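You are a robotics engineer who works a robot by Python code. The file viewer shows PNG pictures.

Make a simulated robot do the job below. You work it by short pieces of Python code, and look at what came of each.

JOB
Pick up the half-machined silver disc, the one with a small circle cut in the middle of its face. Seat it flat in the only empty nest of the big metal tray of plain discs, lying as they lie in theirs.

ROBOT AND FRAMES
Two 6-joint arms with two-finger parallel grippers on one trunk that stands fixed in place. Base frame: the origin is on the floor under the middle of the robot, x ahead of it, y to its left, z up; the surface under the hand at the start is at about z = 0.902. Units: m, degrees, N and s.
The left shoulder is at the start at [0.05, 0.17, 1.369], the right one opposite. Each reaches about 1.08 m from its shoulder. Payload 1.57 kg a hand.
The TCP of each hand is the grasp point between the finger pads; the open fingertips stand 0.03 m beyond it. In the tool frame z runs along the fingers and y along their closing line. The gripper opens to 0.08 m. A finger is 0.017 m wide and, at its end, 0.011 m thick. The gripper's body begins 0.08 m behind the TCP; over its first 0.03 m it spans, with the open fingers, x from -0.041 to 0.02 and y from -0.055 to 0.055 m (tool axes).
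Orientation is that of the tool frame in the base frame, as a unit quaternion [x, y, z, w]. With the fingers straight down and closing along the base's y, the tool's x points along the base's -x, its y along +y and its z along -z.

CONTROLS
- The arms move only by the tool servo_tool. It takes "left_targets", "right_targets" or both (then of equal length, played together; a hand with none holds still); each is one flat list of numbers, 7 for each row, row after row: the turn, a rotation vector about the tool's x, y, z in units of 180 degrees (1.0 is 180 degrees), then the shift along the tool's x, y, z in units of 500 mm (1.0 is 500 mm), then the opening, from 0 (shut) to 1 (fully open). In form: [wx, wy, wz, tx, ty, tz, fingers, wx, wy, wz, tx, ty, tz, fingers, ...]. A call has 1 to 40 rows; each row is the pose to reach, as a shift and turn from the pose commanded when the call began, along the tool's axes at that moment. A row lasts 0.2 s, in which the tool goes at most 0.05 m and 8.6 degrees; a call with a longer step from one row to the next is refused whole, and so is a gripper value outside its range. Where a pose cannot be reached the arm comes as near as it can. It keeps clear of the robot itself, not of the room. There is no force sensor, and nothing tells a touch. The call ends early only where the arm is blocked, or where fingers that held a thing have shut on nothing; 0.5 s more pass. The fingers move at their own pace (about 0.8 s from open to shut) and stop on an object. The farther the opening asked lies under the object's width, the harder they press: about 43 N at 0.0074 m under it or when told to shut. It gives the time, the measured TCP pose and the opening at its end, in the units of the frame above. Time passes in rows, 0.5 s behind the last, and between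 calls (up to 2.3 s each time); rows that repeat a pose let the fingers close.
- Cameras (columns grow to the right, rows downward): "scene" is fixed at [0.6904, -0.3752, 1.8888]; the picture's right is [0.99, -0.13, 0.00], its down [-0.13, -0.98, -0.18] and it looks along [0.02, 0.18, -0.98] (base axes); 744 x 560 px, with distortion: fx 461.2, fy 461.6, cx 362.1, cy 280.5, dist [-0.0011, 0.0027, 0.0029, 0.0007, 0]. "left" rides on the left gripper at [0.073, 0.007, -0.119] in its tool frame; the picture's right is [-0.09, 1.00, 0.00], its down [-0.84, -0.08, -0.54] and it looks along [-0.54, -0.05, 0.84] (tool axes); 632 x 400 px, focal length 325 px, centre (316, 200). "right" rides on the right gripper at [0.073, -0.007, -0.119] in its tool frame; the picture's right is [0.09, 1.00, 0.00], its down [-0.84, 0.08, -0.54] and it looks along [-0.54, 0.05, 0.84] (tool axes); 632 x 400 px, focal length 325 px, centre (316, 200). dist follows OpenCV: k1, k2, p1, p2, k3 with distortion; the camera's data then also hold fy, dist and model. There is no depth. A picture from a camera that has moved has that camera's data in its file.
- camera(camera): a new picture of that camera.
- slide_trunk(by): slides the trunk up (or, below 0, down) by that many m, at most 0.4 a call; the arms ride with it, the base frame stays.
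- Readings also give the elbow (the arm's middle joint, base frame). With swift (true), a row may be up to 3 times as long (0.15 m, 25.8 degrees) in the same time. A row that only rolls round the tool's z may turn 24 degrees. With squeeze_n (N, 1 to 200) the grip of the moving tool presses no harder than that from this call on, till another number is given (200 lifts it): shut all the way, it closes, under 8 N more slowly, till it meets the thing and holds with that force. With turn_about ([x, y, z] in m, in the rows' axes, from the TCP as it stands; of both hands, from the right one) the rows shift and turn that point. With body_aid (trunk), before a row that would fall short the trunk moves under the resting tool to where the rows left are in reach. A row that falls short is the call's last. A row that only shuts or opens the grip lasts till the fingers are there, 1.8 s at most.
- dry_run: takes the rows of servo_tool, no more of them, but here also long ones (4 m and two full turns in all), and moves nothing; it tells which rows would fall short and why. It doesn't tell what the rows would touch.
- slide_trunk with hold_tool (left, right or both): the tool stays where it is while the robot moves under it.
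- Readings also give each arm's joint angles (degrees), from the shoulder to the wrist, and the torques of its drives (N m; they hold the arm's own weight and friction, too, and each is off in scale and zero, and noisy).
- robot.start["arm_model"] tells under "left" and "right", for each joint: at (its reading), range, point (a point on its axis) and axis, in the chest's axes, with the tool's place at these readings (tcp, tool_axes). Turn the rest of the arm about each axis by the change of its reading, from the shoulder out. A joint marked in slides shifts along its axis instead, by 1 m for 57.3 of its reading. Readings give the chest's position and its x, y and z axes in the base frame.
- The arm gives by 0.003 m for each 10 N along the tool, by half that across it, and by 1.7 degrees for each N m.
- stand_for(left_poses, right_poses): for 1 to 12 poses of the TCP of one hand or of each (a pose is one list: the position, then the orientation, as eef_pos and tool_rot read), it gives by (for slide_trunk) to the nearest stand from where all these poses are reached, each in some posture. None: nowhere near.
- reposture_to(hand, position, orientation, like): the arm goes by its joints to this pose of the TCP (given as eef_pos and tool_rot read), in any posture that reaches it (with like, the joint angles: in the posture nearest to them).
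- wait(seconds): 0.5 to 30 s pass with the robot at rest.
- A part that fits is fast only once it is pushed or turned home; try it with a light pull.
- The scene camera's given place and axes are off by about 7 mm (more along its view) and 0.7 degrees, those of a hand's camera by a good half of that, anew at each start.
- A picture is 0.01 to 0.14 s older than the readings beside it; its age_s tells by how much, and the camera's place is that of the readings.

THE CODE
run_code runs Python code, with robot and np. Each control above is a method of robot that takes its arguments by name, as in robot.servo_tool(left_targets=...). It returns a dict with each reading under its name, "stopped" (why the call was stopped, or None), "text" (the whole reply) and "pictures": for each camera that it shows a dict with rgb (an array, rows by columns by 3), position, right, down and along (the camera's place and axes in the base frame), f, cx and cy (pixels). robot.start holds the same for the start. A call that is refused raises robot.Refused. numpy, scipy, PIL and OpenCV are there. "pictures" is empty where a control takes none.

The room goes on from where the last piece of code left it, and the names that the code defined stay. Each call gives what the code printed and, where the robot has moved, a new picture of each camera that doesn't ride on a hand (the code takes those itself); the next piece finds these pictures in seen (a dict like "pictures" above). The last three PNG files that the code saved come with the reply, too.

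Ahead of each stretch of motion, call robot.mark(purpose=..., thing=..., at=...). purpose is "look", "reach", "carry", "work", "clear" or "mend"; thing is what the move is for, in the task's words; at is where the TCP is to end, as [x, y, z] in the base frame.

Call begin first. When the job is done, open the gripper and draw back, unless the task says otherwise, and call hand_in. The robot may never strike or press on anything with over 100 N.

Request:
begin()

```text
The code runs in /workdir/runs/start0.
clock: 0.0
left_eef_pos: [0.8032, 0.0147, 1.1481]
left_tool_rot: [-0.001, 1.0, -0.001, -0.001]
left_width: 0.08
left_joint angles: [-11.7, 0.0, 9.4, 11.6, 0.0, -90.0, 11.7]
left_joint torques: [-0.28, -0.18, -0.02, 0.32, -0.01, -0.02, -0.02]
left_elbow: [0.704, 0.0344, 1.3701]
right_eef_pos: [0.421, -0.4339, 1.1465]
right_tool_rot: [0.0, 1.0, 0.0, -0.001]
right_width: 0.08
right_joint angles: [35.4, 0.0, 1.6, 1.6, 0.0, -90.0, -35.4]
right_joint torques: [-0.01, 0.05, 0.25, -0.04, 0.0, -0.01, 0.01]
right_elbow: [0.3412, -0.3758, 1.3685]
trunk travel left (down, up): [-0.874, 0.096]
chest position: [0.0018, -0.0013, 1.3677]
chest axes: [[1.0, 0.0004, -0.0013], [-0.0004, 1.0, 0.0006], [0.0013, -0.0006, 1.0]]
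at 0 s; pictures: scene
```

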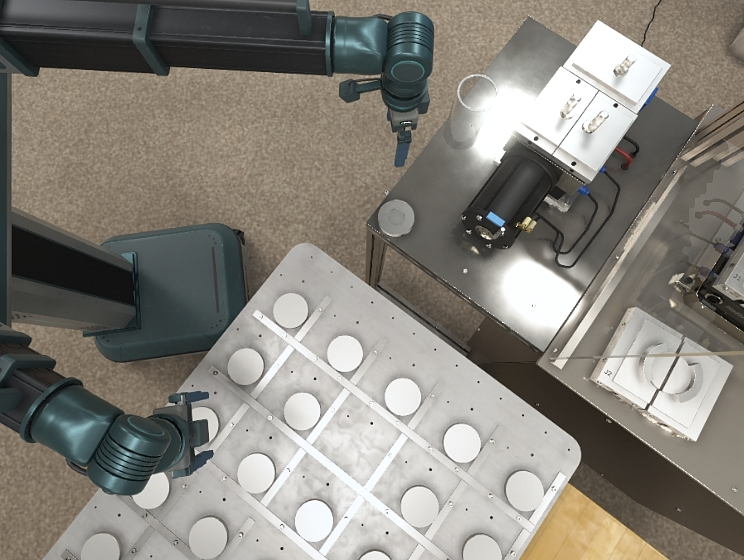

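```python
import numpy as np, cv2
from PIL import Image
print(robot.start.keys())
for k,v in robot.start.items():
    if k not in('pictures','text'): print(k,v)
p=robot.start['pictures']['scene']
print({k:v for k,v in p.items() if k!='rgb'})
S0=p
Image.fromarray(p['rgb']).resize((1488,1120),Image.LANCZOS).save('s.png')
l=robot.camera(camera='left'); r=robot.camera(camera='right')
L0=l['pictures']['left'];R0=r['pictures']['right']
Image.fromarray(L0['rgb']).resize((1264,800),Image.LANCZOS).save('l.png')
Image.fromarray(R0['rgb']).resize((1264,800),Image.LANCZOS).save('r.png')
print({k:v for k,v in L0.items() if k!='rgb'})
print({k:v for k,v in R0.items() if k!='rgb'})
```

```text
dict_keys(['stopped', 'text', 'clock', 'left_eef_pos', 'left_tool_rot', 'left_width', 'left_joint angles', 'left_joint torques', 'left_elbow', 'right_eef_pos', 'right_tool_rot', 'right_width', 'right_joint angles', 'right_joint torques', 'right_elbow', 'trunk travel left (down, up)', 'chest position', 'chest axes', 'pictures', 'arm_model'])
stopped None
clock 0.0
left_eef_pos [0.8032, 0.0147, 1.1481]
left_tool_rot [-0.001, 1.0, -0.001, -0.001]
left_width 0.08
left_joint angles [-11.7, 0.0, 9.4, 11.6, 0.0, -90.0, 11.7]
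left_joint torques [-0.28, -0.18, -0.02, 0.32, -0.01, -0.02, -0.02]
left_elbow [0.704, 0.0344, 1.3701]
right_eef_pos [0.421, -0.4339, 1.1465]
right_tool_rot [0.0, 1.0, 0.0, -0.001]
right_width 0.08
right_joint angles [35.4, 0.0, 1.6, 1.6, 0.0, -90.0, -35.4]
right_joint torques [-0.01, 0.05, 0.25, -0.04, 0.0, -0.01, 0.01]
right_elbow [0.3412, -0.3758, 1.3685]
trunk travel left (down, up) [-0.874, 0.096]
chest position [0.0018, -0.0013, 1.3677]
chest axes [[1.0, 0.0004, -0.0013], [-0.0004, 1.0, 0.0006], [0.0013, -0.0006, 1.0]]
arm_model {'left': {'at': [-11.66, 0.0, 9.41, 11.62, -0.01, -89.99, 11.68], 'range': [[-107.0, 107.0], [0.0, 0.0], [0.0, 14.0], [0.0, 14.0], [-164.0, 164.0], [-115.0, 115.0], [-172.0, 172.0]], 'point': [[0.0484, 0.1708, -0.1093], [0.0483, 0.1709, 0.0007], [0.4833, 0.0811, 0.0013], [0.7015, 0.0361, 0.0016], [0.7015, 0.0361, 0.0016], [0.7994, 0.0159, 0.0017], [0.7995, 0.0159, -0.0633]], 'axis': [[-0.0013, 0.0006, 1.0], [0.0, 0.0, 0.0], [0.9794, -0.2021, 0.0014], [0.9794, -0.2021, 0.0014], [-0.9794, 0.2021, -0.0014], [-0.2021, -0.9794, 0.0003], [-0.0015, 0.0006, 1.0]], 'slides': [False, False, True, True, False, False, False], 'tcp': [0.7997, 0.0158, -0.2183], 'tool_axes': [[-1.0, -0.0004, -0.0015], [-0.0004, 1.0, -0.0006], [0.0015, -0.0006, -1.0]]}, 'right': {'at': [35.39, 0.01, 1.56, 1.56, 0.0, -89.99, -35.42], 'range': [[-107.0, 107.0], [0.0, 0.0], [0.0, 14.0], [0.0, 14.0], [-164.0, 164.0], [-115.0, 115.0], [-172.0, 172.0]], 'point': [[0.0484, -0.1692, -0.1091], [0.0483, -0.1691, 0.0009], [0.2988, -0.3471, 0.0013], [0.3373, -0.3745, 0.0014], [0.3373, -0.3745, 0.0014], [0.4188, -0.4324, 0.0015], [0.4189, -0.4325, -0.0635]], 'axis': [[0.0013, -0.0006, -1.0], [0.0, 0.0, 0.0], [0.8152, -0.5792, 0.0014], [0.8152, -0.5792, 0.0014], [0.8152, -0.5792, 0.0014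], [-0.5792, -0.8152, -0.0003], [0.0014, -0.0007, -1.0]], 'slides': [False, False, True, True, False, False, False], 'tcp': [0.4192, -0.4326, -0.2185], 'tool_axes': [[-1.0, -0.0004, -0.0014], [-0.0004, 1.0, -0.0007], [0.0014, -0.0007, -1.0]]}}
{'position': array([ 0.6904, -0.3752,  1.8888]), 'right': array([ 0.9915, -0.1303,  0.    ]), 'down': array([-0.1282, -0.9754, -0.1791]), 'along': array([ 0.0233,  0.1776, -0.9838]), 'f': 461.2, 'cx': 362.1, 'cy': 280.5, 'fy': 461.6, 'dist': array([-0.0011,  0.0027,  0.0029,  0.0007,  0.    ]), 'model': 'radial', 'age_s': 0.127}
{'position': array([0.7287, 0.0198, 1.2668]), 'right': array([ 9.230e-02,  9.957e-01, -3.000e-04]), 'down': array([ 0.8387, -0.0775,  0.539 ]), 'along': array([ 0.5367, -0.05  , -0.8423]), 'f': 324.9, 'cx': 316.0, 'cy': 200.0, 'age_s': 0.109}
{'position': array([ 0.3504, -0.4399,  1.2687]), 'right': array([-9.190e-02,  9.958e-01,  2.000e-04]), 'down': array([0.8372, 0.0772, 0.5413]), 'along': array([ 0.539 ,  0.0498, -0.8408]), 'f': 324.9, 'cx': 316.0, 'cy': 200.0, 'age_s': 0.112}
at 0 s; pictures: s.png, l.png, r.png
```

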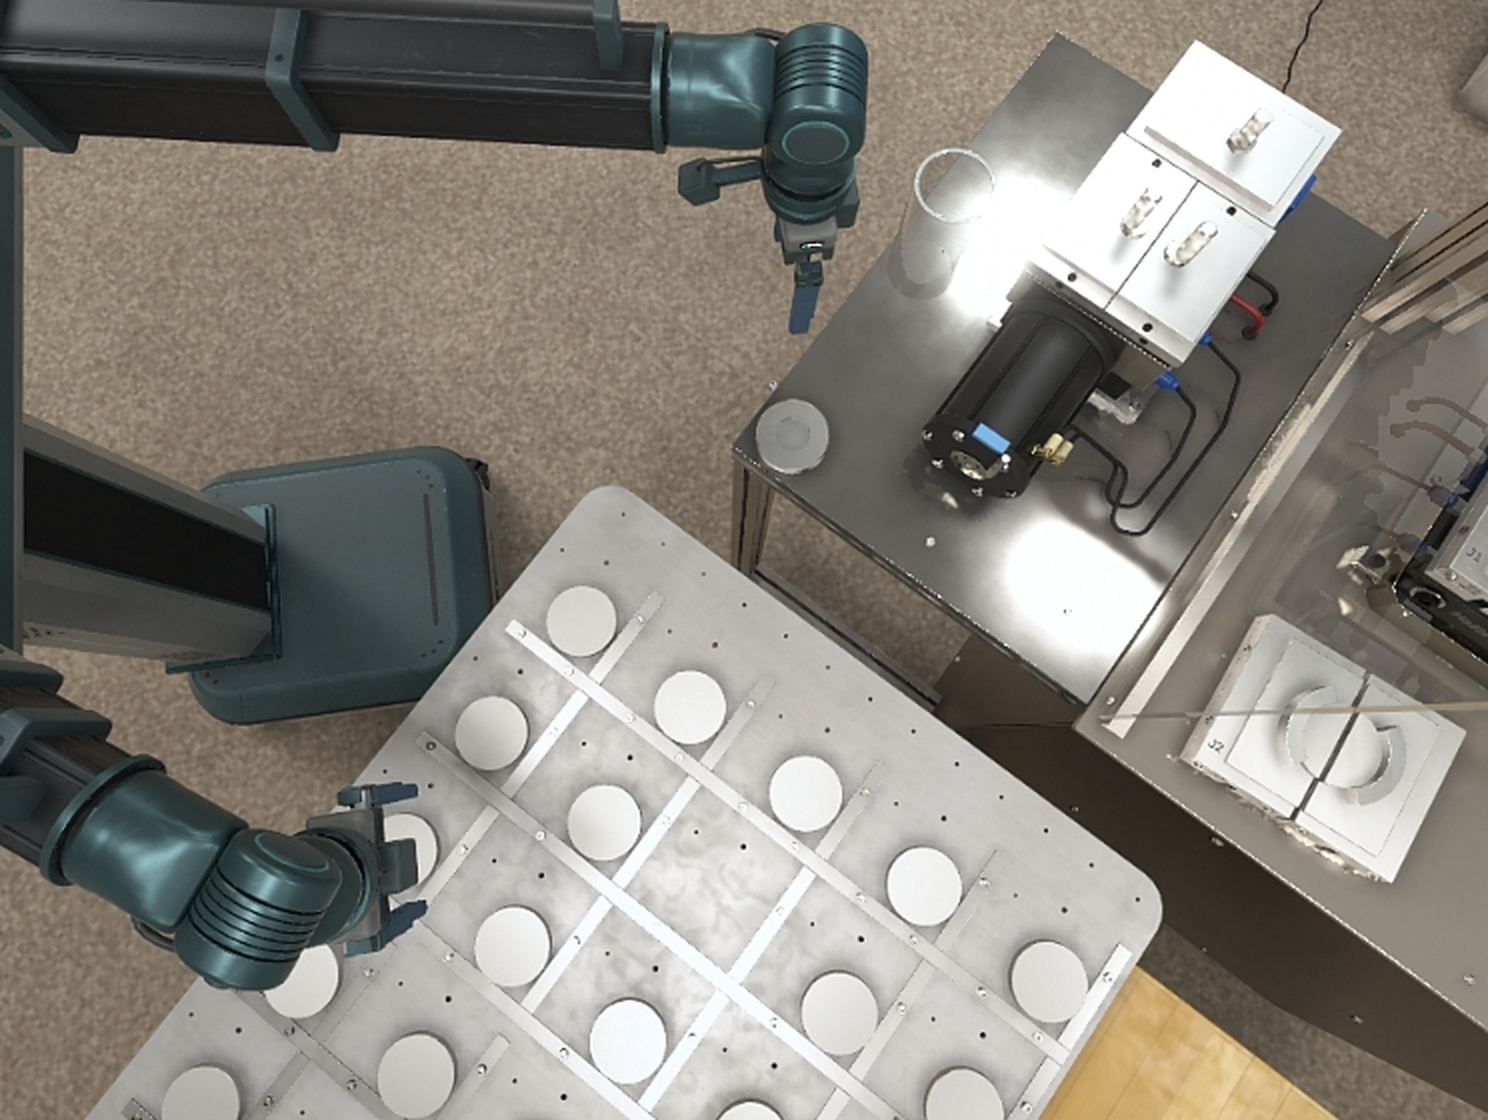

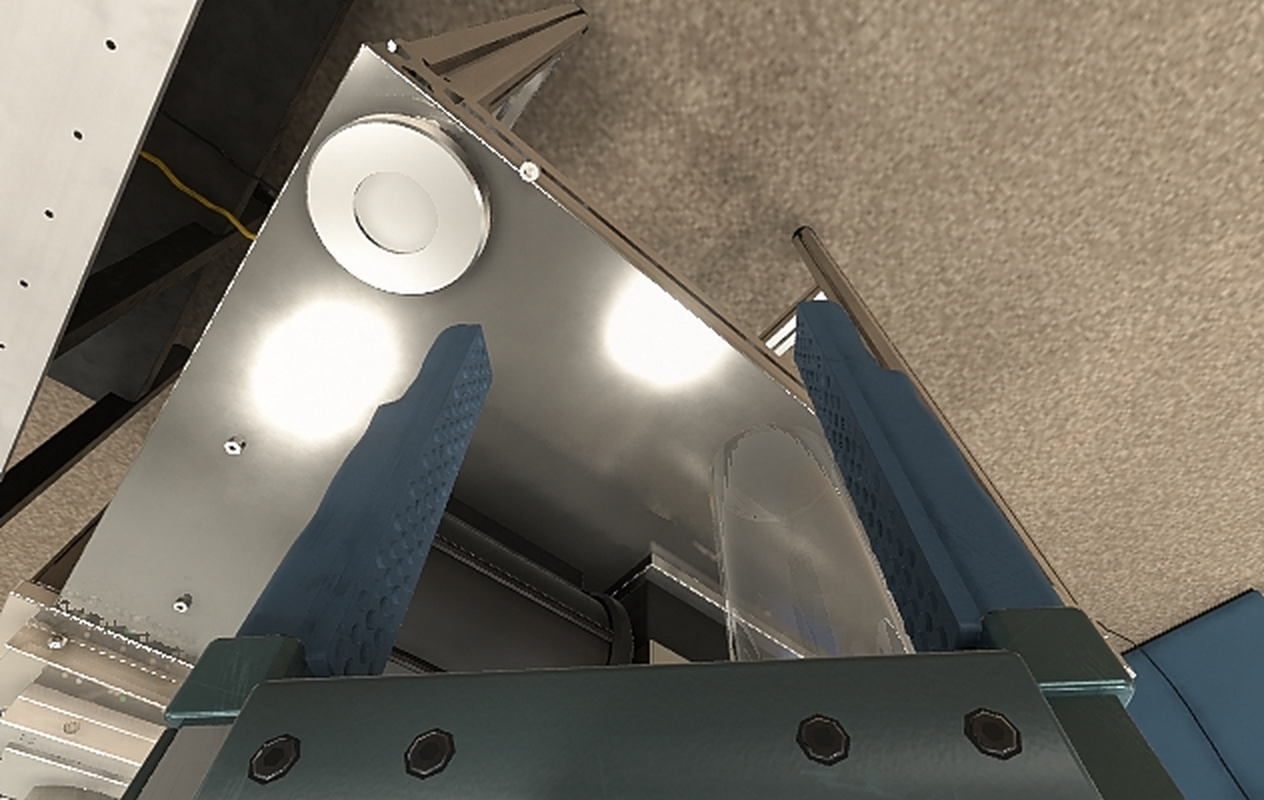

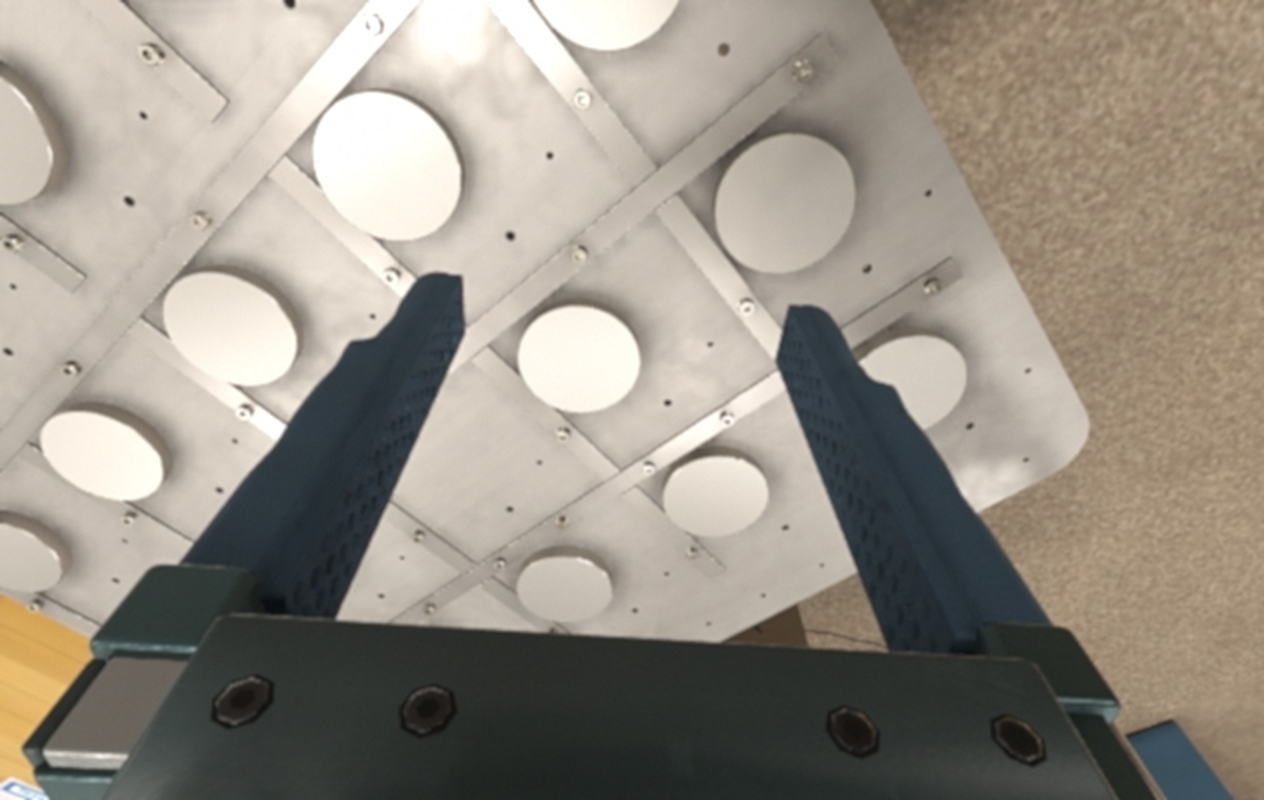

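```python
def crop(p,x0,y0,x1,y1,s,name,grid=None):
    im=Image.fromarray(p['rgb'][y0:y1,x0:x1]).resize(((x1-x0)*s,(y1-y0)*s),Image.BICUBIC)
    im.save(name)
crop(S0,200,230,600,560,4,'a.png')
crop(S0,355,175,445,265,12,'b.png')
crop(L0,130,10,290,170,7,'c.png')
```

```text
at 0 s; pictures: a.png, b.png, c.png
```

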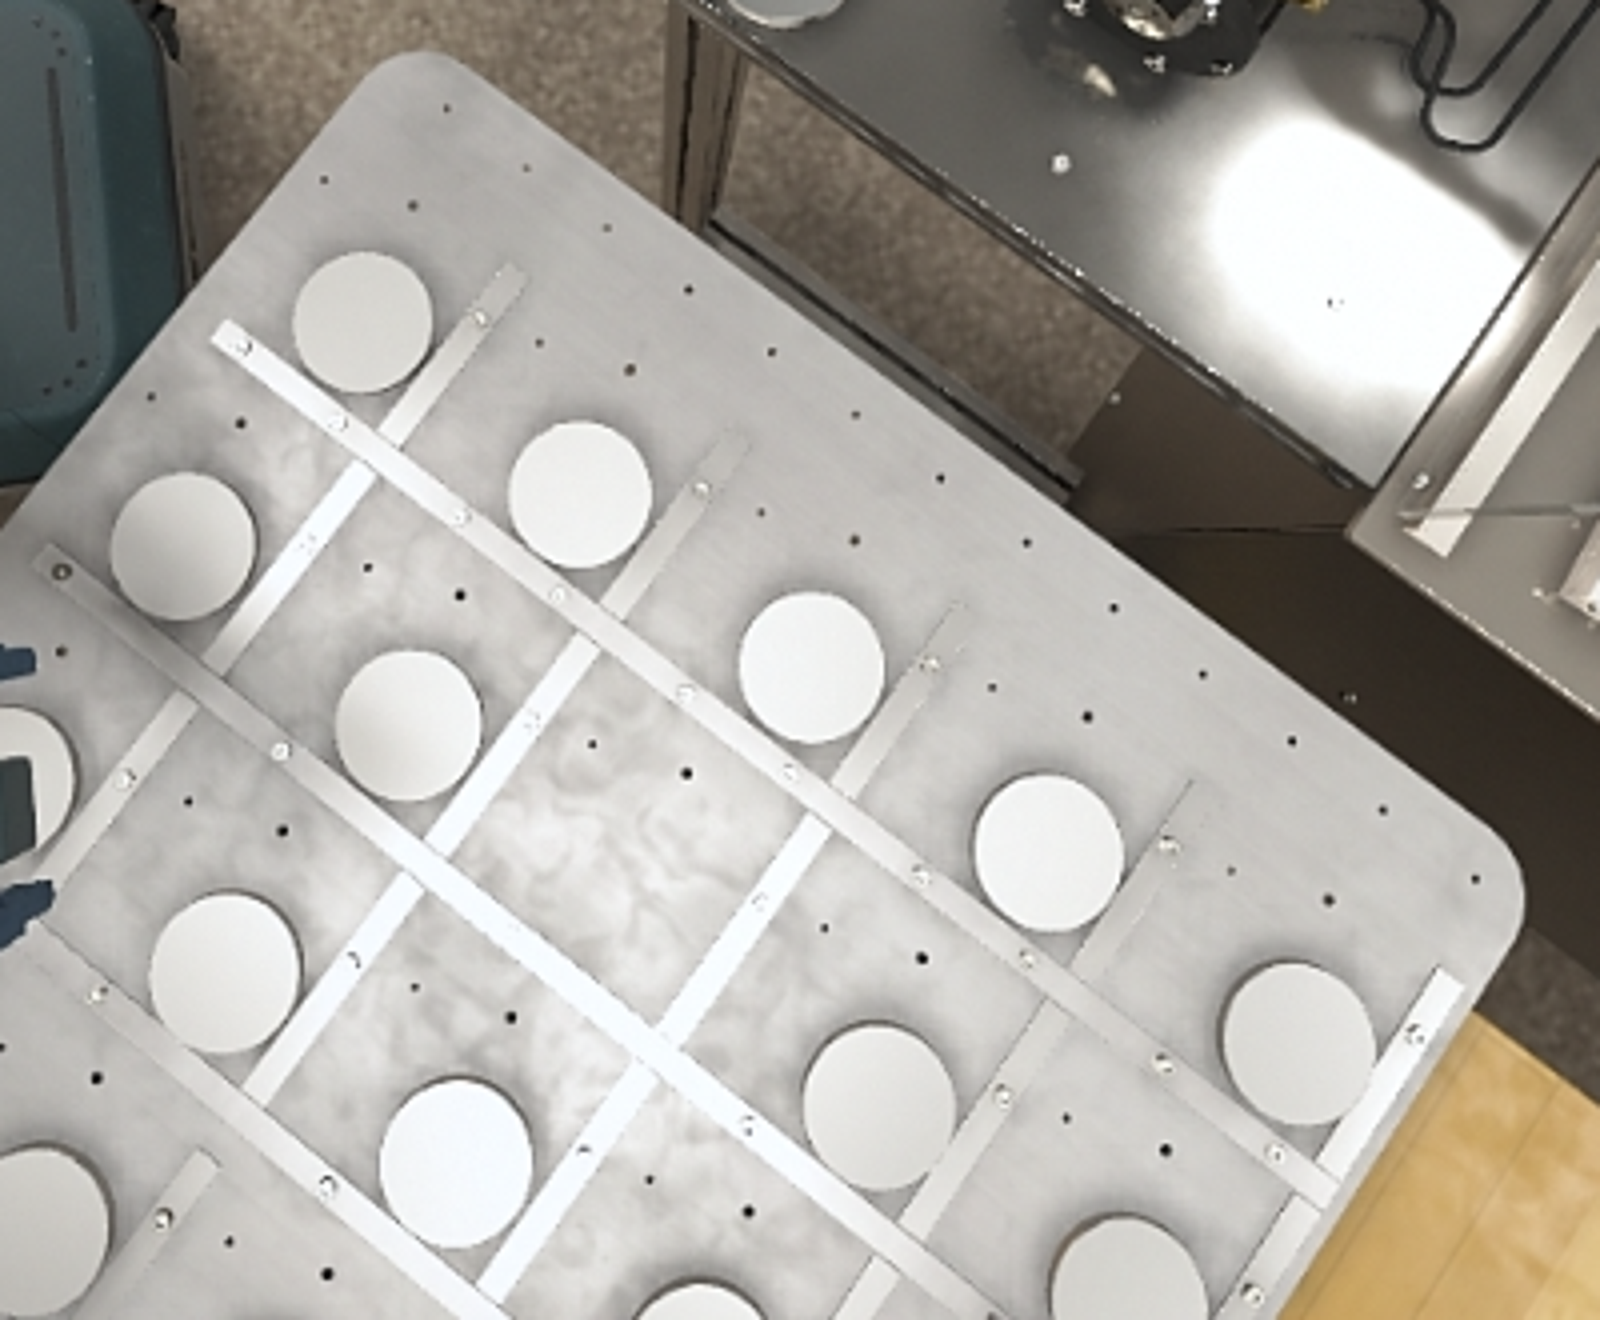

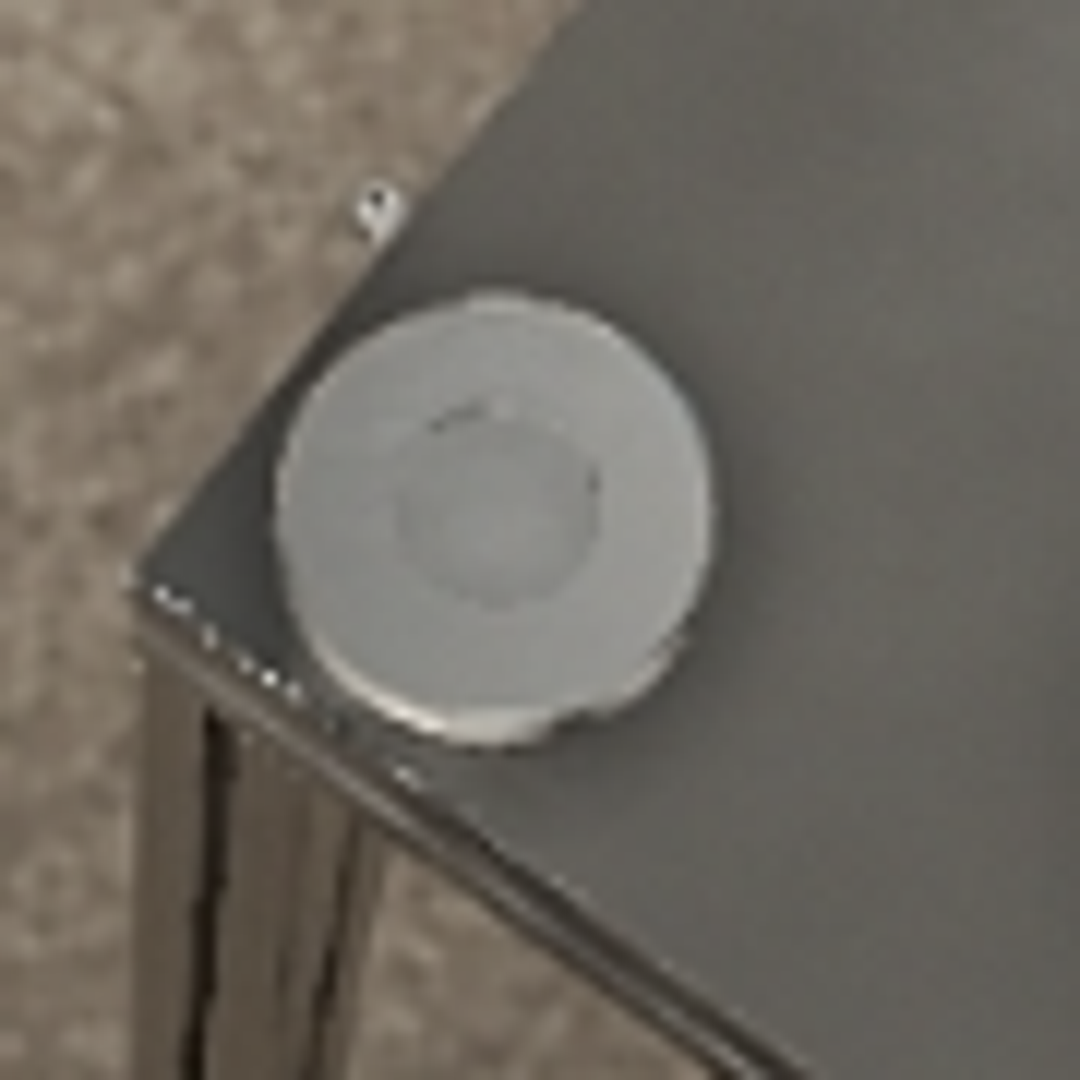

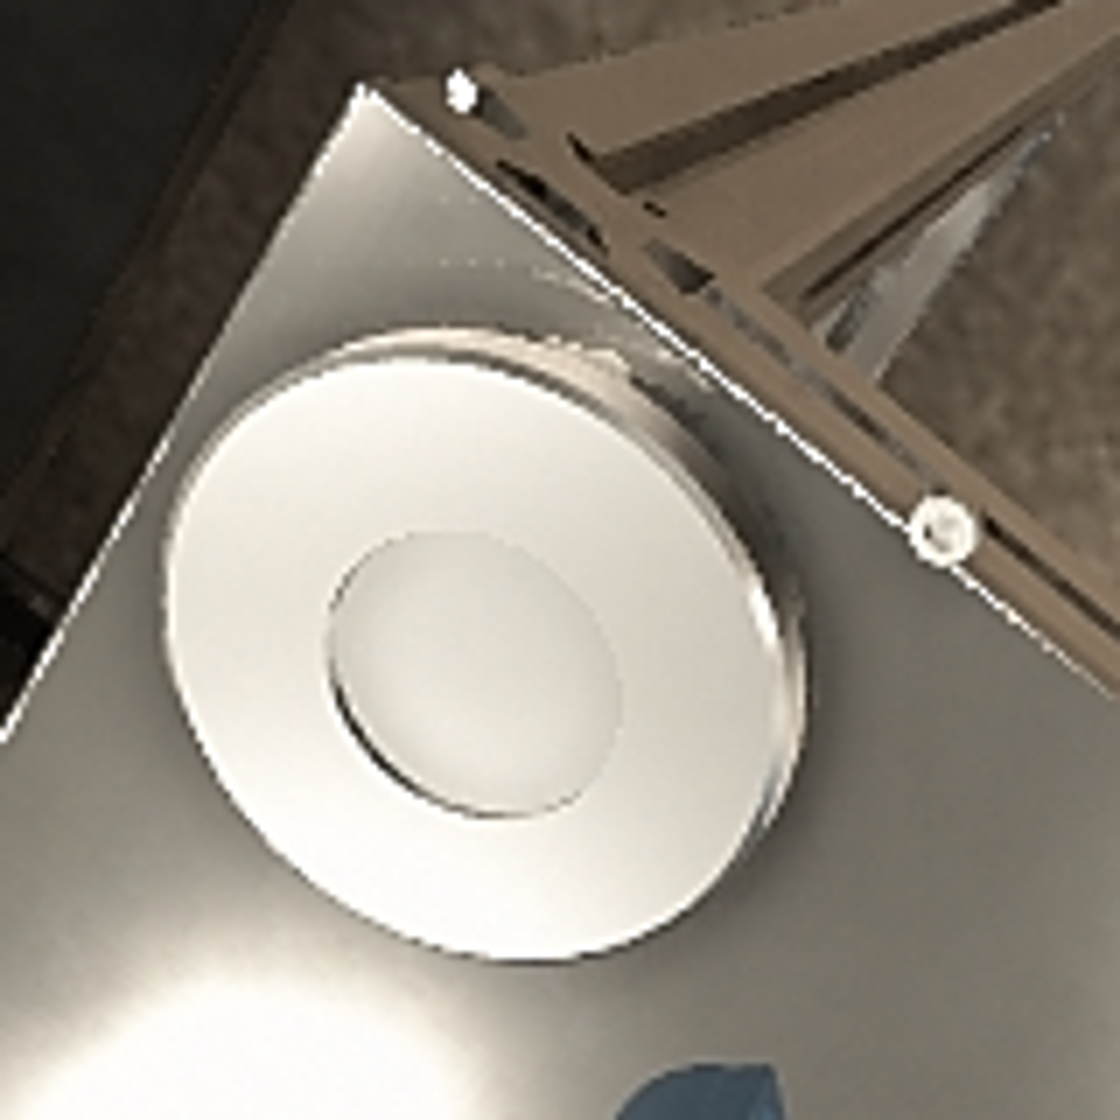

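```python
from scipy.spatial.transform import Rotation as Rot
from scipy.optimize import least_squares
def Kd(p):
    K=np.array([[p['f'],0,p['cx']],[0,p.get('fy',p['f']),p['cy']],[0,0,1.]])
    return K,np.array(p.get('dist',np.zeros(5)),float)
def Rm(p):
    M=np.array([p['right'],p['down'],p['along']]).T
    U,_,V=np.linalg.svd(M); return U@V
def ray(p,uv):
    K,d=Kd(p); uv=np.array(uv,float).reshape(-1,1,2)
    n=cv2.undistortPoints(uv,K,d).reshape(-1,2)
    v=np.c_[n,np.ones(len(n))]@Rm(p).T
    v/=np.linalg.norm(v,axis=1)[:,None]
    return v
def proj(p,X):
    K,d=Kd(p); X=np.array(X,float).reshape(-1,3)
    Xc=(X-p['position'])@Rm(p)
    uv,_=cv2.projectPoints(Xc,np.zeros(3),np.zeros(3),K,d)
    return uv.reshape(-1,2)
def onz(p,uv,z):
    v=ray(p,uv); t=(z-p['position'][2])/v[:,2]
    return p['position']+v*t[:,None]
def tri(obs):
    A=np.zeros((3,3));b=np.zeros(3)
    for p,uv in obs:
        v=ray(p,uv)[0];M=np.eye(3)-np.outer(v,v);A+=M;b+=M@p['position']
    X=np.linalg.solve(A,b)
    return X,[np.round(proj(p,X)[0]-uv,1) for p,uv in obs]
np.set_printoptions(precision=4,suppress=True,linewidth=160)
def c2(x0,y0,s,u,v): return np.array([x0+(u+.5)/s-.5,y0+(v+.5)/s-.5])
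print('disc',tri([(S0,c2(355,175,12,497,503)),(L0,c2(130,10,7,475,674))]))
print('corner',tri([(S0,c2(355,175,12,130,580)),(L0,c2(130,10,7,362,88))]))
print('screw',tri([(S0,c2(355,175,12,378,203)),(L0,c2(130,10,7,942,530))]))
print('screw2',tri([(S0,c2(200,230,4,1061,162)),(L0,c2(0,0,2,233,447))]))
print(onz(S0,[c2(355,175,12,277,503),c2(355,175,12,716,503)],0.92))
# tray
pairs=[((687,773),(510,509)),((592,744),(540,462)),((460,595),(668,402)),((368,567),(710,344)),((283,831),(510,236)),((188,801),(549,155)),((241,423),(867,269)),((151,397),(928,192)),((62,651),(723,49)),((413,205),(970,426)),((324,180),(1028,370)),((447,107),(1026,460)),((630,370),(785,527)),((855,540),(635,610)),((97,1078),(290,3)),((327,1274),(129,201)),((229,1241),(143,115)),((748,1211),(219,490)),((415,987),(372,316)),((922,958),(381,596))]
P=[]
for a,b in pairs:
    X,e=tri([(S0,c2(200,230,4,*a)),(R0,c2(0,0,2,*b))]);print(X,e);P.append(X)
P=np.array(P);c=P.mean(0);n=np.linalg.svd(P-c)[2][2];print(c,n,(P-c)@n)
```

```text
disc (array([ 0.7993, -0.0896,  0.988 ]), [array([ 0.9, -0.3]), array([-0.9, -2.2])])
corner (array([ 0.7368, -0.0899,  0.9699]), [array([ 1. , -0.1]), array([-0.7, -3. ])])
screw (array([ 0.7884, -0.0309,  0.9811]), [array([ 1.3, -0.5]), array([-1.1, -3.4])])
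screw2 (array([ 0.9196, -0.217 ,  0.9819]), [array([ 0.2, -0.1]), array([-0.3, -0.4])])
[[ 0.7657 -0.0633  0.92  ]
 [ 0.8452 -0.0738  0.92  ]]
[ 0.6938 -0.498   0.8983] [array([0.1, 1.8]), array([2.4, 0.1])]
[ 0.6471 -0.4768  0.8974] [array([0.2, 1.4]), array([2., 0.])]
[ 0.5879 -0.3919  0.8961] [array([0.2, 0.8]), array([ 1.2, -0.1])]
[ 0.5413 -0.3707  0.8958] [array([0.2, 0.5]), array([ 0.9, -0.1])]
[ 0.4831 -0.4985  0.8922] [array([-0.,  1.]), array([1.7, 0.2])]
[ 0.4353 -0.4771  0.8902] [array([0. , 0.8]), array([1.5, 0.1])]
[ 0.4818 -0.2859  0.8974] [array([0.1, 0.1]), array([ 0.2, -0.1])]
[ 0.4345 -0.2651  0.8966] [array([-0.2, -0.2]), array([-0.5,  0.2])]
[ 0.3751 -0.391   0.8883] [array([-0.1, -0.2]), array([-0.4,  0.1])]
[ 0.5864 -0.1815  0.899 ] [array([0.4, 0.4]), array([ 1. , -0.2])]
[ 0.5394 -0.1609  0.8992] [array([0.2, 0.2]), array([ 0.6, -0.2])]
[ 0.6112 -0.13    0.8993] [array([0.6, 0.6]), array([ 1.4, -0.3])]
[ 0.6922 -0.2873  0.8986] [array([0.5, 1. ]), array([ 1.6, -0.2])]
[ 0.798  -0.3927  0.8994] [array([0.5, 1.7]), array([ 2.1, -0.1])]
[ 0.3762 -0.6059  0.8893] [array([-0.8,  1.6]), array([3.4, 2. ])]
[ 0.483  -0.7103  0.8966] [array([-1.3,  2.6]), array([5.2, 2.2])]
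[ 0.4359 -0.6893  0.8953] [array([-1.4,  2.5]), array([5.3, 2.8])]
[ 0.6937 -0.709   0.9004] [array([-0.7,  3.2]), array([4.5, 0.7])]
[ 0.5421 -0.5834  0.8956] [array([-0.3,  1.9]), array([3. , 0.6])]
[ 0.7987 -0.6037  0.9008] [array([-0.1,  2.9]), array([3.4, 0.1])]
[ 0.5618 -0.4354  0.8963] [-0.0224 -0.0037  0.9997] [-0.0007 -0.0006 -0.0009 -0.0003 -0.0021 -0.0031  0.0023  0.0026 -0.004   0.0012  0.0024  0.0007 -0.0011 -0.0023 -0.0022  0.0031  0.0028  0.0022  0.0003
 -0.0002]
at 0 s; pictures: none, as the robot has not moved
```

```python
def gray(p): return p['rgb'].astype(float).mean(2)
def dark(p,uv,r=3):
    g=gray(p);uv=np.array(uv,float)
    for it in range(4):
        x,y=int(round(uv[0])),int(round(uv[1]))
        x0,x1,y0,y1=max(0,x-r-1),min(g.shape[1],x+r+2),max(0,y-r-1),min(g.shape[0],y+r+2)
        w=g[y0:y1,x0:x1];Y,X=np.mgrid[y0:y1,x0:x1]
        d=np.hypot(X-uv[0],Y-uv[1]); bg=np.median(w[d>r-.5])
        a=np.clip(bg-w-0.12*(bg-w.min()),0,None)*(d<=r)
        uv=np.array([(a*X).sum(),(a*Y).sum()])/a.sum()
    return uv
lh=[(110,45),(78,135),(49,213),(24,283)]
print(onz(L0,[c2(0,0,2,*a) for a in lh],0.902))
sh=[(447,107),(527,168),(607,228),(688,289),(771,352),(855,414),(940,478),(1027,542),(1114,608),(1203,675),(1292,741),(1383,810),(1475,879)]
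E=onz(S0,[dark(S0,c2(200,230,4,*a)) for a in sh],0.902);print(E,np.linalg.norm(np.diff(E,axis=0),axis=1))
```

```text
[[ 0.7299 -0.2395  0.902 ]
 [ 0.7683 -0.2783  0.902 ]
 [ 0.8062 -0.3173  0.902 ]
 [ 0.8447 -0.3562  0.902 ]]
[[ 0.6099 -0.1298  0.902 ]
 [ 0.6495 -0.1687  0.902 ]
 [ 0.6889 -0.2072  0.902 ]
 [ 0.7282 -0.2464  0.902 ]
 [ 0.7678 -0.2854  0.902 ]
 [ 0.8074 -0.3244  0.902 ]
 [ 0.8468 -0.3632  0.902 ]
 [ 0.8864 -0.402   0.902 ]
 [ 0.9258 -0.4408  0.902 ]
 [ 0.9657 -0.4799  0.902 ]
 [ 1.0051 -0.5183  0.902 ]
 [ 1.0446 -0.5578  0.902 ]
 [ 1.0844 -0.5967  0.902 ]] [0.0555 0.055  0.0555 0.0556 0.0556 0.0553 0.0555 0.0553 0.0558 0.0551 0.0558 0.0556]
at 0 s; pictures: none, as the robot has not moved
```

```python
from scipy.ndimage import map_coordinates, gaussian_filter
def circ(c,r,n=72,a0=0,a1=360):
    a=np.radians(np.linspace(a0,a1,n,endpoint=False)); return np.array(c)+r*np.c_[np.cos(a),np.sin(a),0*a]
def edges(p,c,r,w=3,n=72,sign=-1,a0=0,a1=360,thr=3):
    g=gray(p);uv=proj(p,circ(c,r,n,a0,a1));uo=proj(p,circ(c,r*1.02,n,a0,a1));d=uo-uv;d/=np.linalg.norm(d,axis=1)[:,None]
    t=np.arange(-w,w+.01,.1);out=[]
    for q,e in zip(uv,d):
        pts=q+t[:,None]*e
        v=map_coordinates(g,[pts[:,1],pts[:,0]],order=3,mode='nearest')
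        gr=np.gradient(v,t); gr=gr*sign if sign else abs(gr)
        i=np.argmax(gr)
        if 0<i<len(t)-1 and gr[i]>thr: out.append(pts[i])
    return np.array(out)
def fitc(p,uv,z):
    X=onz(p,uv,z)[:,:2]
    f=lambda q:np.linalg.norm(X-q[:2],axis=1)-q[2]
    s=least_squares(f,[*X.mean(0),.036],loss='soft_l1',f_scale=.0003)
    return s.x,np.std(f(s.x))
def finddisc(p,uv,z,r=.037,w=3,**k):
    c=onz(p,uv,z)[0]
    for ww in (w,2,1.5):
        e=edges(p,c,r,ww,**k);q,s=fitc(p,e,z);c=np.array([*q[:2],z]);r=q[2]
    return c,r,s,e
sd={(0,0):(362,322),(0,1):(581,495),(0,2):(812,667),(0,3):(1049,852),(0,4):(1299,1043),(1,0):(183,546),(1,1):(409,725),(1,3):(880,1107),(2,1):(225,972),(2,2):(456,1163)}
SD={}
for k,a in sd.items():
    SD[k]=finddisc(S0,c2(200,230,4,*a),.92);print(k,*SD[k][:3])
rd={(1,0):(785,203),(1,1):(579,359),(0,1):(716,494),(0,2):(564,588),(2,1):(388,165),(2,2):(231,329),(2,3):(102,455)}
RD={}
for k,a in rd.items():
    RD[k]=finddisc(R0,c2(0,0,2,*a),.92);print(k,*RD[k][:3])
DS=finddisc(S0,c2(355,175,12,497,503),.988,r=.0365);print(*DS[:3])
DL=finddisc(L0,c2(130,10,7,475,674),.988,r=.036,w=4);print(*DL[:3])
def show(p,x0,y0,x1,y1,s,name,pts=(),lines=()):
    im=np.array(Image.fromarray(p['rgb'][y0:y1,x0:x1]).resize(((x1-x0)*s,(y1-y0)*s),Image.BICUBIC))
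    cols=[(255,0,0),(0,200,0),(0,0,255),(255,0,255),(0,200,200)]
    for i,P_ in enumerate(pts):
        for u in np.array(P_).reshape(-1,2):
            cv2.circle(im,(int((u[0]-x0+.5)*s),int((u[1]-y0+.5)*s)),2,cols[i%5],-1)
    for i,P_ in enumerate(lines):
        q=((np.array(P_)-[x0,y0]+.5)*s).astype(np.int32)
        cv2.polylines(im,[q],True,cols[(i+1)%5],1,cv2.LINE_AA)
    Image.fromarray(im).save(name)
show(S0,355,175,445,265,12,'b.png',[DS[3]])
show(L0,130,10,290,170,7,'c.png',[DL[3]])
show(R0,230,130,410,330,6,'a.png',[RD[k][3] for k in RD])
```

```text
(0, 0) [ 0.5547 -0.2432  0.92  ] 0.0369574936770916 0.0002821031547371119
(0, 1) [ 0.6573 -0.3471  0.92  ] 0.03711791409206347 0.0002808153367155485
(0, 2) [ 0.7636 -0.4486  0.92  ] 0.03709123519814986 0.0002461263515402876
(0, 3) [ 0.868  -0.5529  0.92  ] 0.03717177527519461 0.0002510129390777241
(0, 4) [ 0.9748 -0.6568  0.92  ] 0.03693936537319103 0.00045827323487915457
(1, 0) [ 0.4506 -0.3464  0.92  ] 0.03712562333947256 0.00022345897523243618
(1, 1) [ 0.5567 -0.4501  0.92  ] 0.03694792667370127 0.0002768478462447098
(1, 3) [ 0.7657 -0.6588  0.92  ] 0.03700202815111393 0.0003994372534456296
(2, 1) [ 0.4539 -0.556   0.92  ] 0.03699324195250125 0.0002840476028697781
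(2, 2) [ 0.5579 -0.6573  0.92  ] 0.03713532605463664 0.0003328555718573518
(1, 0) [ 0.4437 -0.3498  0.92  ] 0.03724610976249629 0.0001636123354783797
(1, 1) [ 0.5485 -0.4548  0.92  ] 0.03740290404737654 0.00017719731727397028
(0, 1) [ 0.6497 -0.3537  0.92  ] 0.037271304511629376 0.0003959519835560119
(0, 2) [ 0.7551 -0.4565  0.92  ] 0.03764429034315029 0.0007119537587867785
(2, 1) [ 0.4438 -0.5592  0.92  ] 0.03737254025299195 0.00022271224410593042
(2, 2) [ 0.5472 -0.663   0.92  ] 0.03771667620987935 0.0003785779283587392
(2, 3) [ 0.6526 -0.7721  0.92  ] 0.03802301730723685 0.00040041547548089846
[ 0.7966 -0.0926  0.988 ] 0.03860292579515247 0.0010957371179775755
[ 0.802  -0.0897  0.988 ] 0.03676217322638153 0.00029016433161382015
at 0 s; pictures: b.png, c.png, a.png
```

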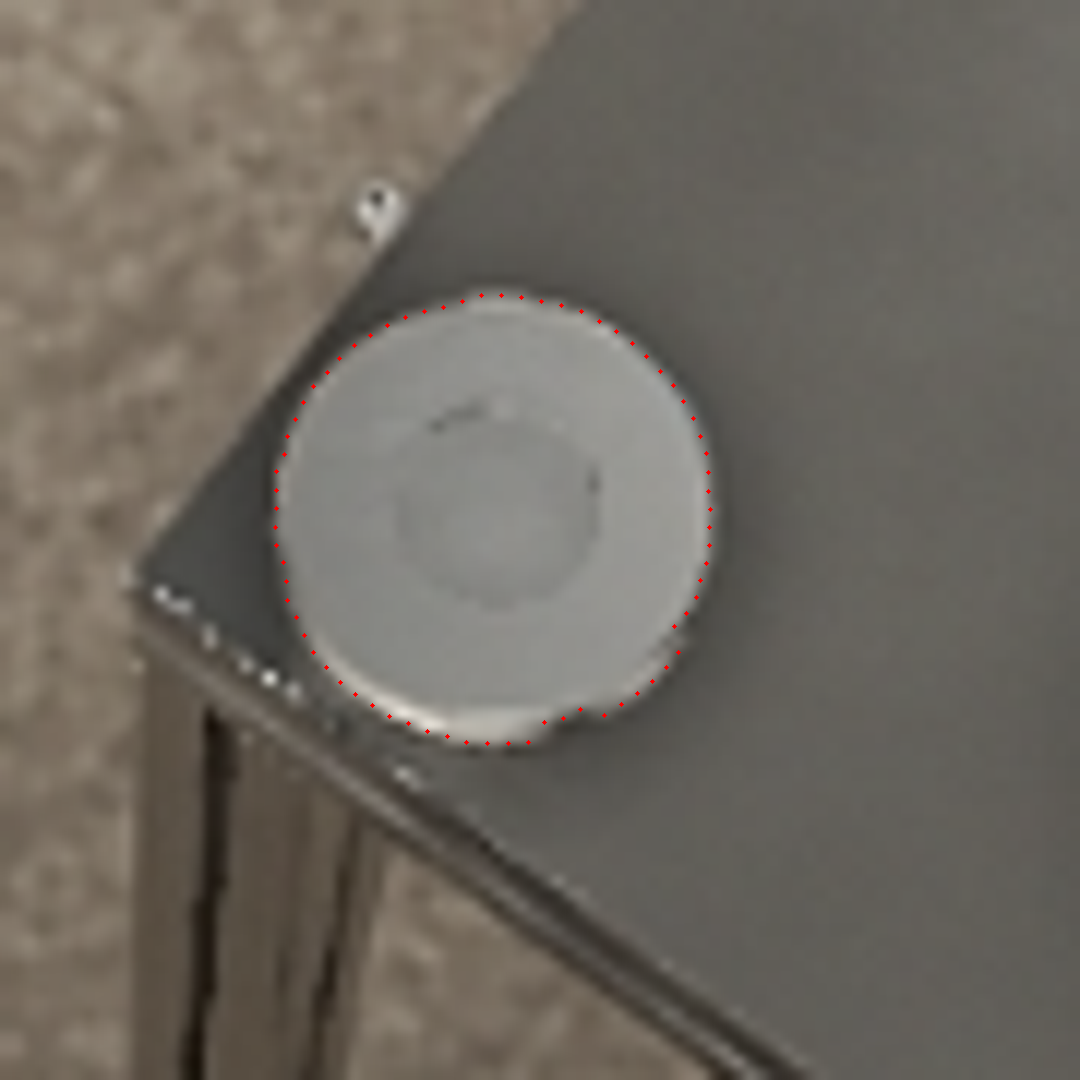

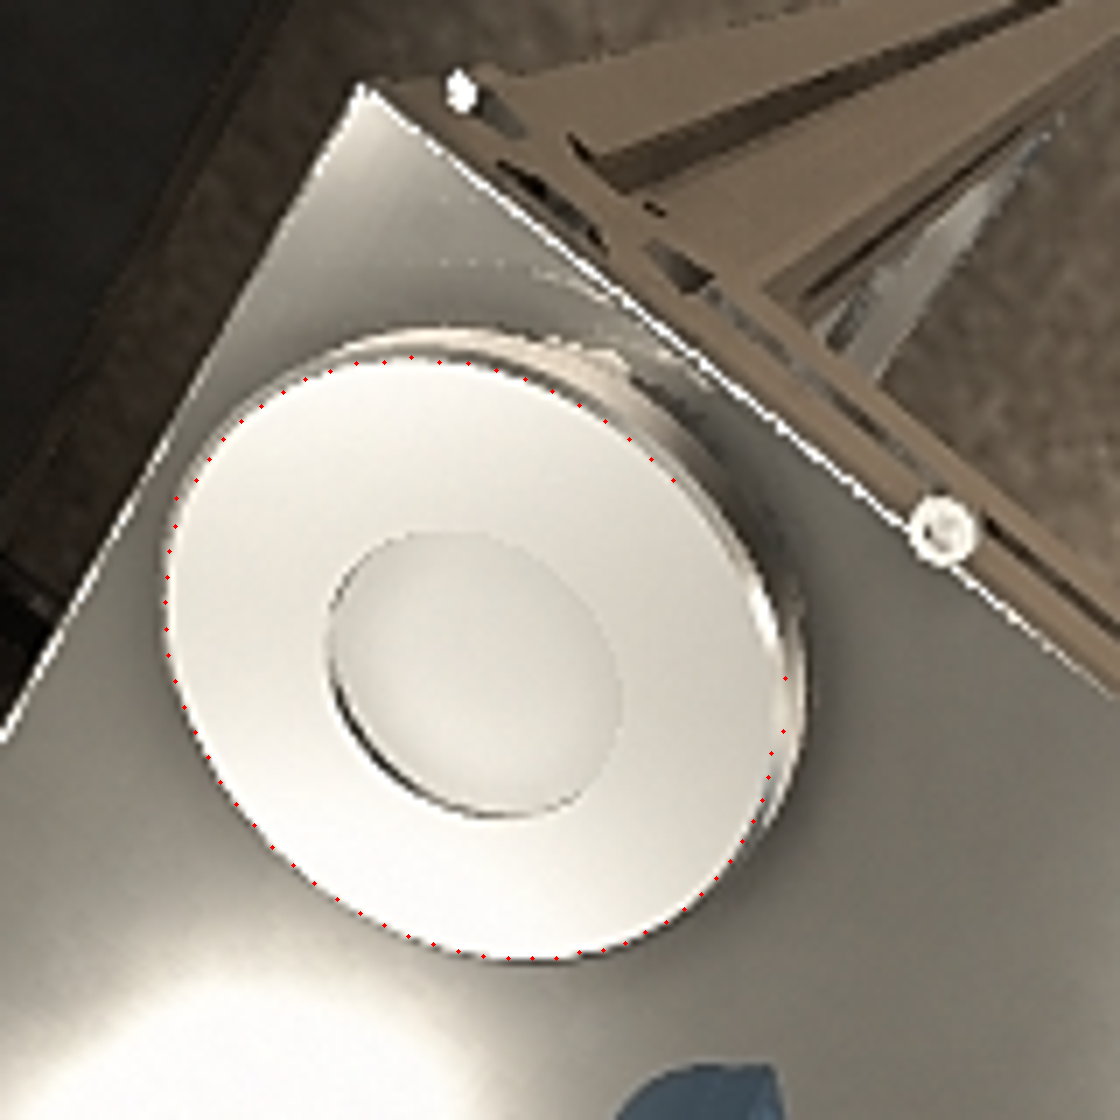

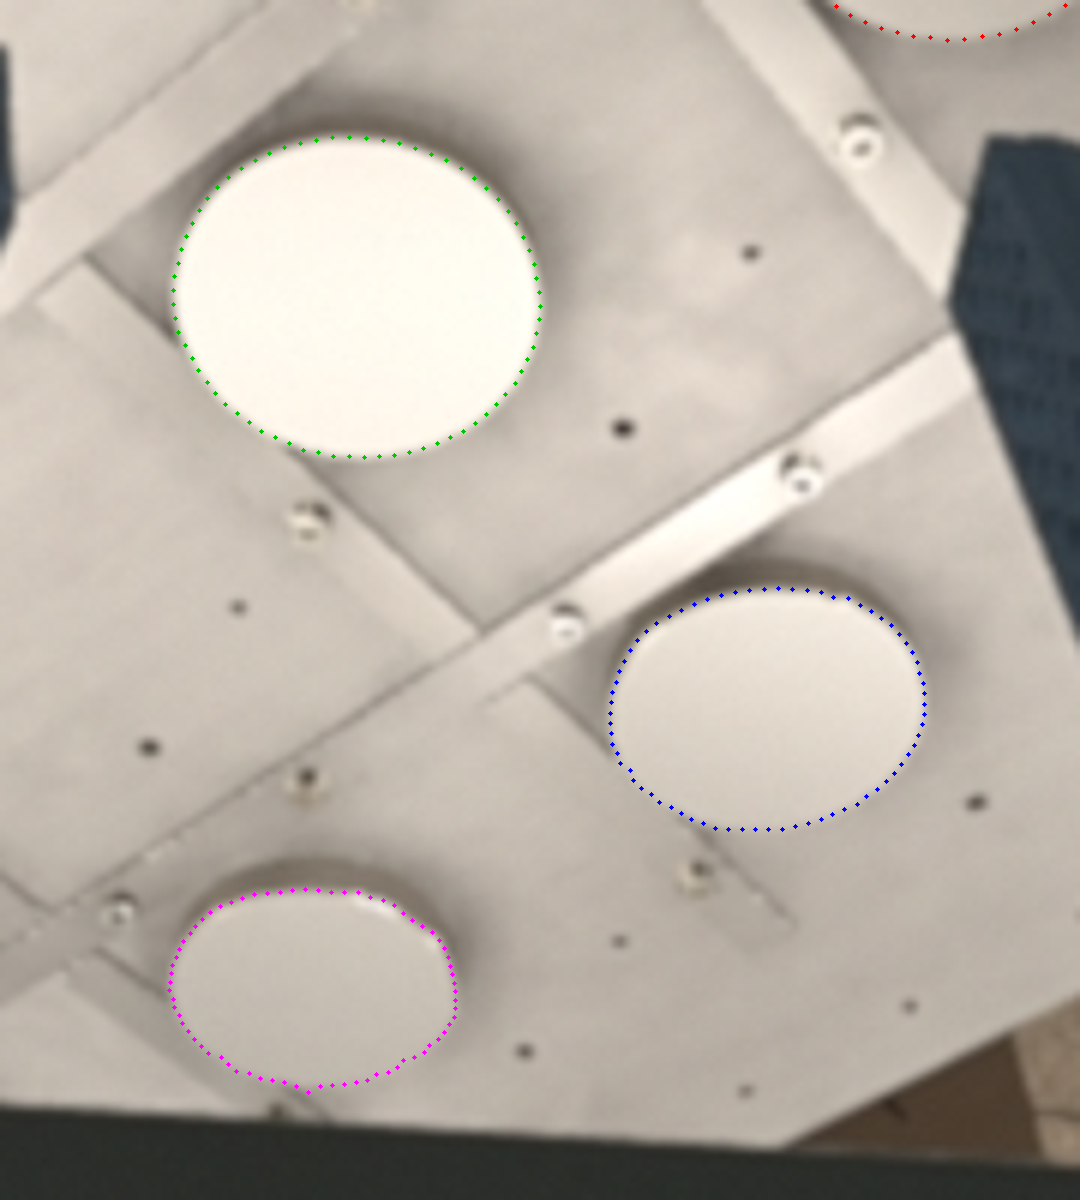

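```python
print({k:v for k,v in r.items() if k!='pictures'})
r2=robot.camera(camera='right');print({k:v for k,v in r2['pictures']['right'].items() if k!='rgb'})
for rows in ([0,0,0,-0.379/.5,0.344/.5,0,1],[0,0,0,-0.379/.5,0.344/.5,0.02/.5,1],[0,0,0,-0.379/.5,0.344/.5,0.05/.5,1],[0,0,0,-0.379/.5,0.344/.5,0.1/.5,1]):
    try:
        lr=[0,0,0,0.2/.5,0.2/.5,rows[5],1]
        print(rows,robot.dry_run(right_targets=rows,left_targets=lr)['text'])
    except Exception as e: print('ref',e)
for dz in (0.01,0.03,0.06,0.1):
    print(dz,robot.dry_run(right_targets=[0,0,0,0,0,dz/.5,1])['text'])
print(robot.dry_run(right_targets=[0,0,0,-0.379/.5,0.344/.5,0,1])['text'])
print(robot.stand_for(right_poses=[[0.8,-0.09,1.006,0,1,0,0]]))
print(robot.stand_for(left_poses=[[0.655,-0.555,0.94,0,1,0,0]]))
crop(R0,150,110,480,340,4,'a.png')
```

```text
{'stopped': None, 'text': 'taken', 'taken': ''}
{'position': array([ 0.3504, -0.4399,  1.2687]), 'right': array([-0.0919,  0.9958,  0.0002]), 'down': array([0.8372, 0.0772, 0.5413]), 'along': array([ 0.539 ,  0.0498, -0.8408]), 'f': 324.9, 'cx': 316.0, 'cy': 200.0, 'age_s': 0.112}
[0, 0, 0, -0.758, 0.688, 0, 1] every row is in reach
[0, 0, 0, -0.758, 0.688, 0.04, 1] left hand would fall short: row 1 (row 1: the arm can't take that pose from this posture; short by 0.249 m and 0.0 degrees; no clear posture reaches the last pose from here; with body_aid the robot looks for a place from which the rows are in reach)
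right hand would fall short: row 1 (row 1: the arm can't take that pose from this posture; short by 0.442 m and 0.0 degrees; no clear posture reaches the last pose from here; with body_aid the robot looks for a place from which the rows are in reach)
[0, 0, 0, -0.758, 0.688, 0.1, 1] left hand would fall short: row 1 (row 1: the arm can't take that pose from this posture; short by 0.279 m and 0.0 degrees; the last pose is in reach with the trunk moved by -0.05 m; with body_aid the robot looks for a place from which the rows are in reach)
right hand would fall short: row 1 (row 1: the arm can't take that pose from this posture; short by 0.491 m and 0.0 degrees; the last pose is in reach with the trunk moved by -0.05 m; with body_aid the robot looks for a place from which the rows are in reach)
[0, 0, 0, -0.758, 0.688, 0.2, 1] left hand would fall short: row 1 (row 1: the arm can't take that pose from this posture; short by 0.296 m and 0.0 degrees; the last pose is in reach with the trunk moved by -0.1 m; with body_aid the robot looks for a place from which the rows are in reach)
right hand would fall short: row 1 (row 1: the arm can't take that pose from this posture; short by 0.51 m and 0.0 degrees; the last pose is in reach with the trunk moved by -0.1 m; with body_aid the robot looks for a place from which the rows are in reach)
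0.01 right hand would fall short: row 1 (row 1: the arm can't take that pose from this posture; short by 0.01 m and 0.0 degrees; no clear posture reaches the last pose from here; with body_aid the robot looks for a place from which the rows are in reach)
0.03 right hand would fall short: row 1 (row 1: the arm can't take that pose from this posture; short by 0.03 m and 0.0 degrees; no clear posture reaches the last pose from here; with body_aid the robot looks for a place from which the rows are in reach)
0.06 right hand would fall short: row 1 (row 1: the arm can't take that pose from this posture; short by 0.06 m and 0.0 degrees; no clear posture reaches the last pose from here; with body_aid the robot looks for a place from which the rows are in reach)
0.1 right hand would fall short: row 1 (row 1: the arm can't take that pose from this posture; short by 0.1 m and 0.0 degrees; the last pose is in reach with the trunk moved by -0.1 m; with body_aid the robot looks for a place from which the rows are in reach)
every row is in reach
{'stopped': None, 'text': 'by: None', 'by': None, 'pictures': {}}
{'stopped': None, 'text': 'by: None', 'by': None, 'pictures': {}}
at 0 s; pictures: scene, a.png
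```

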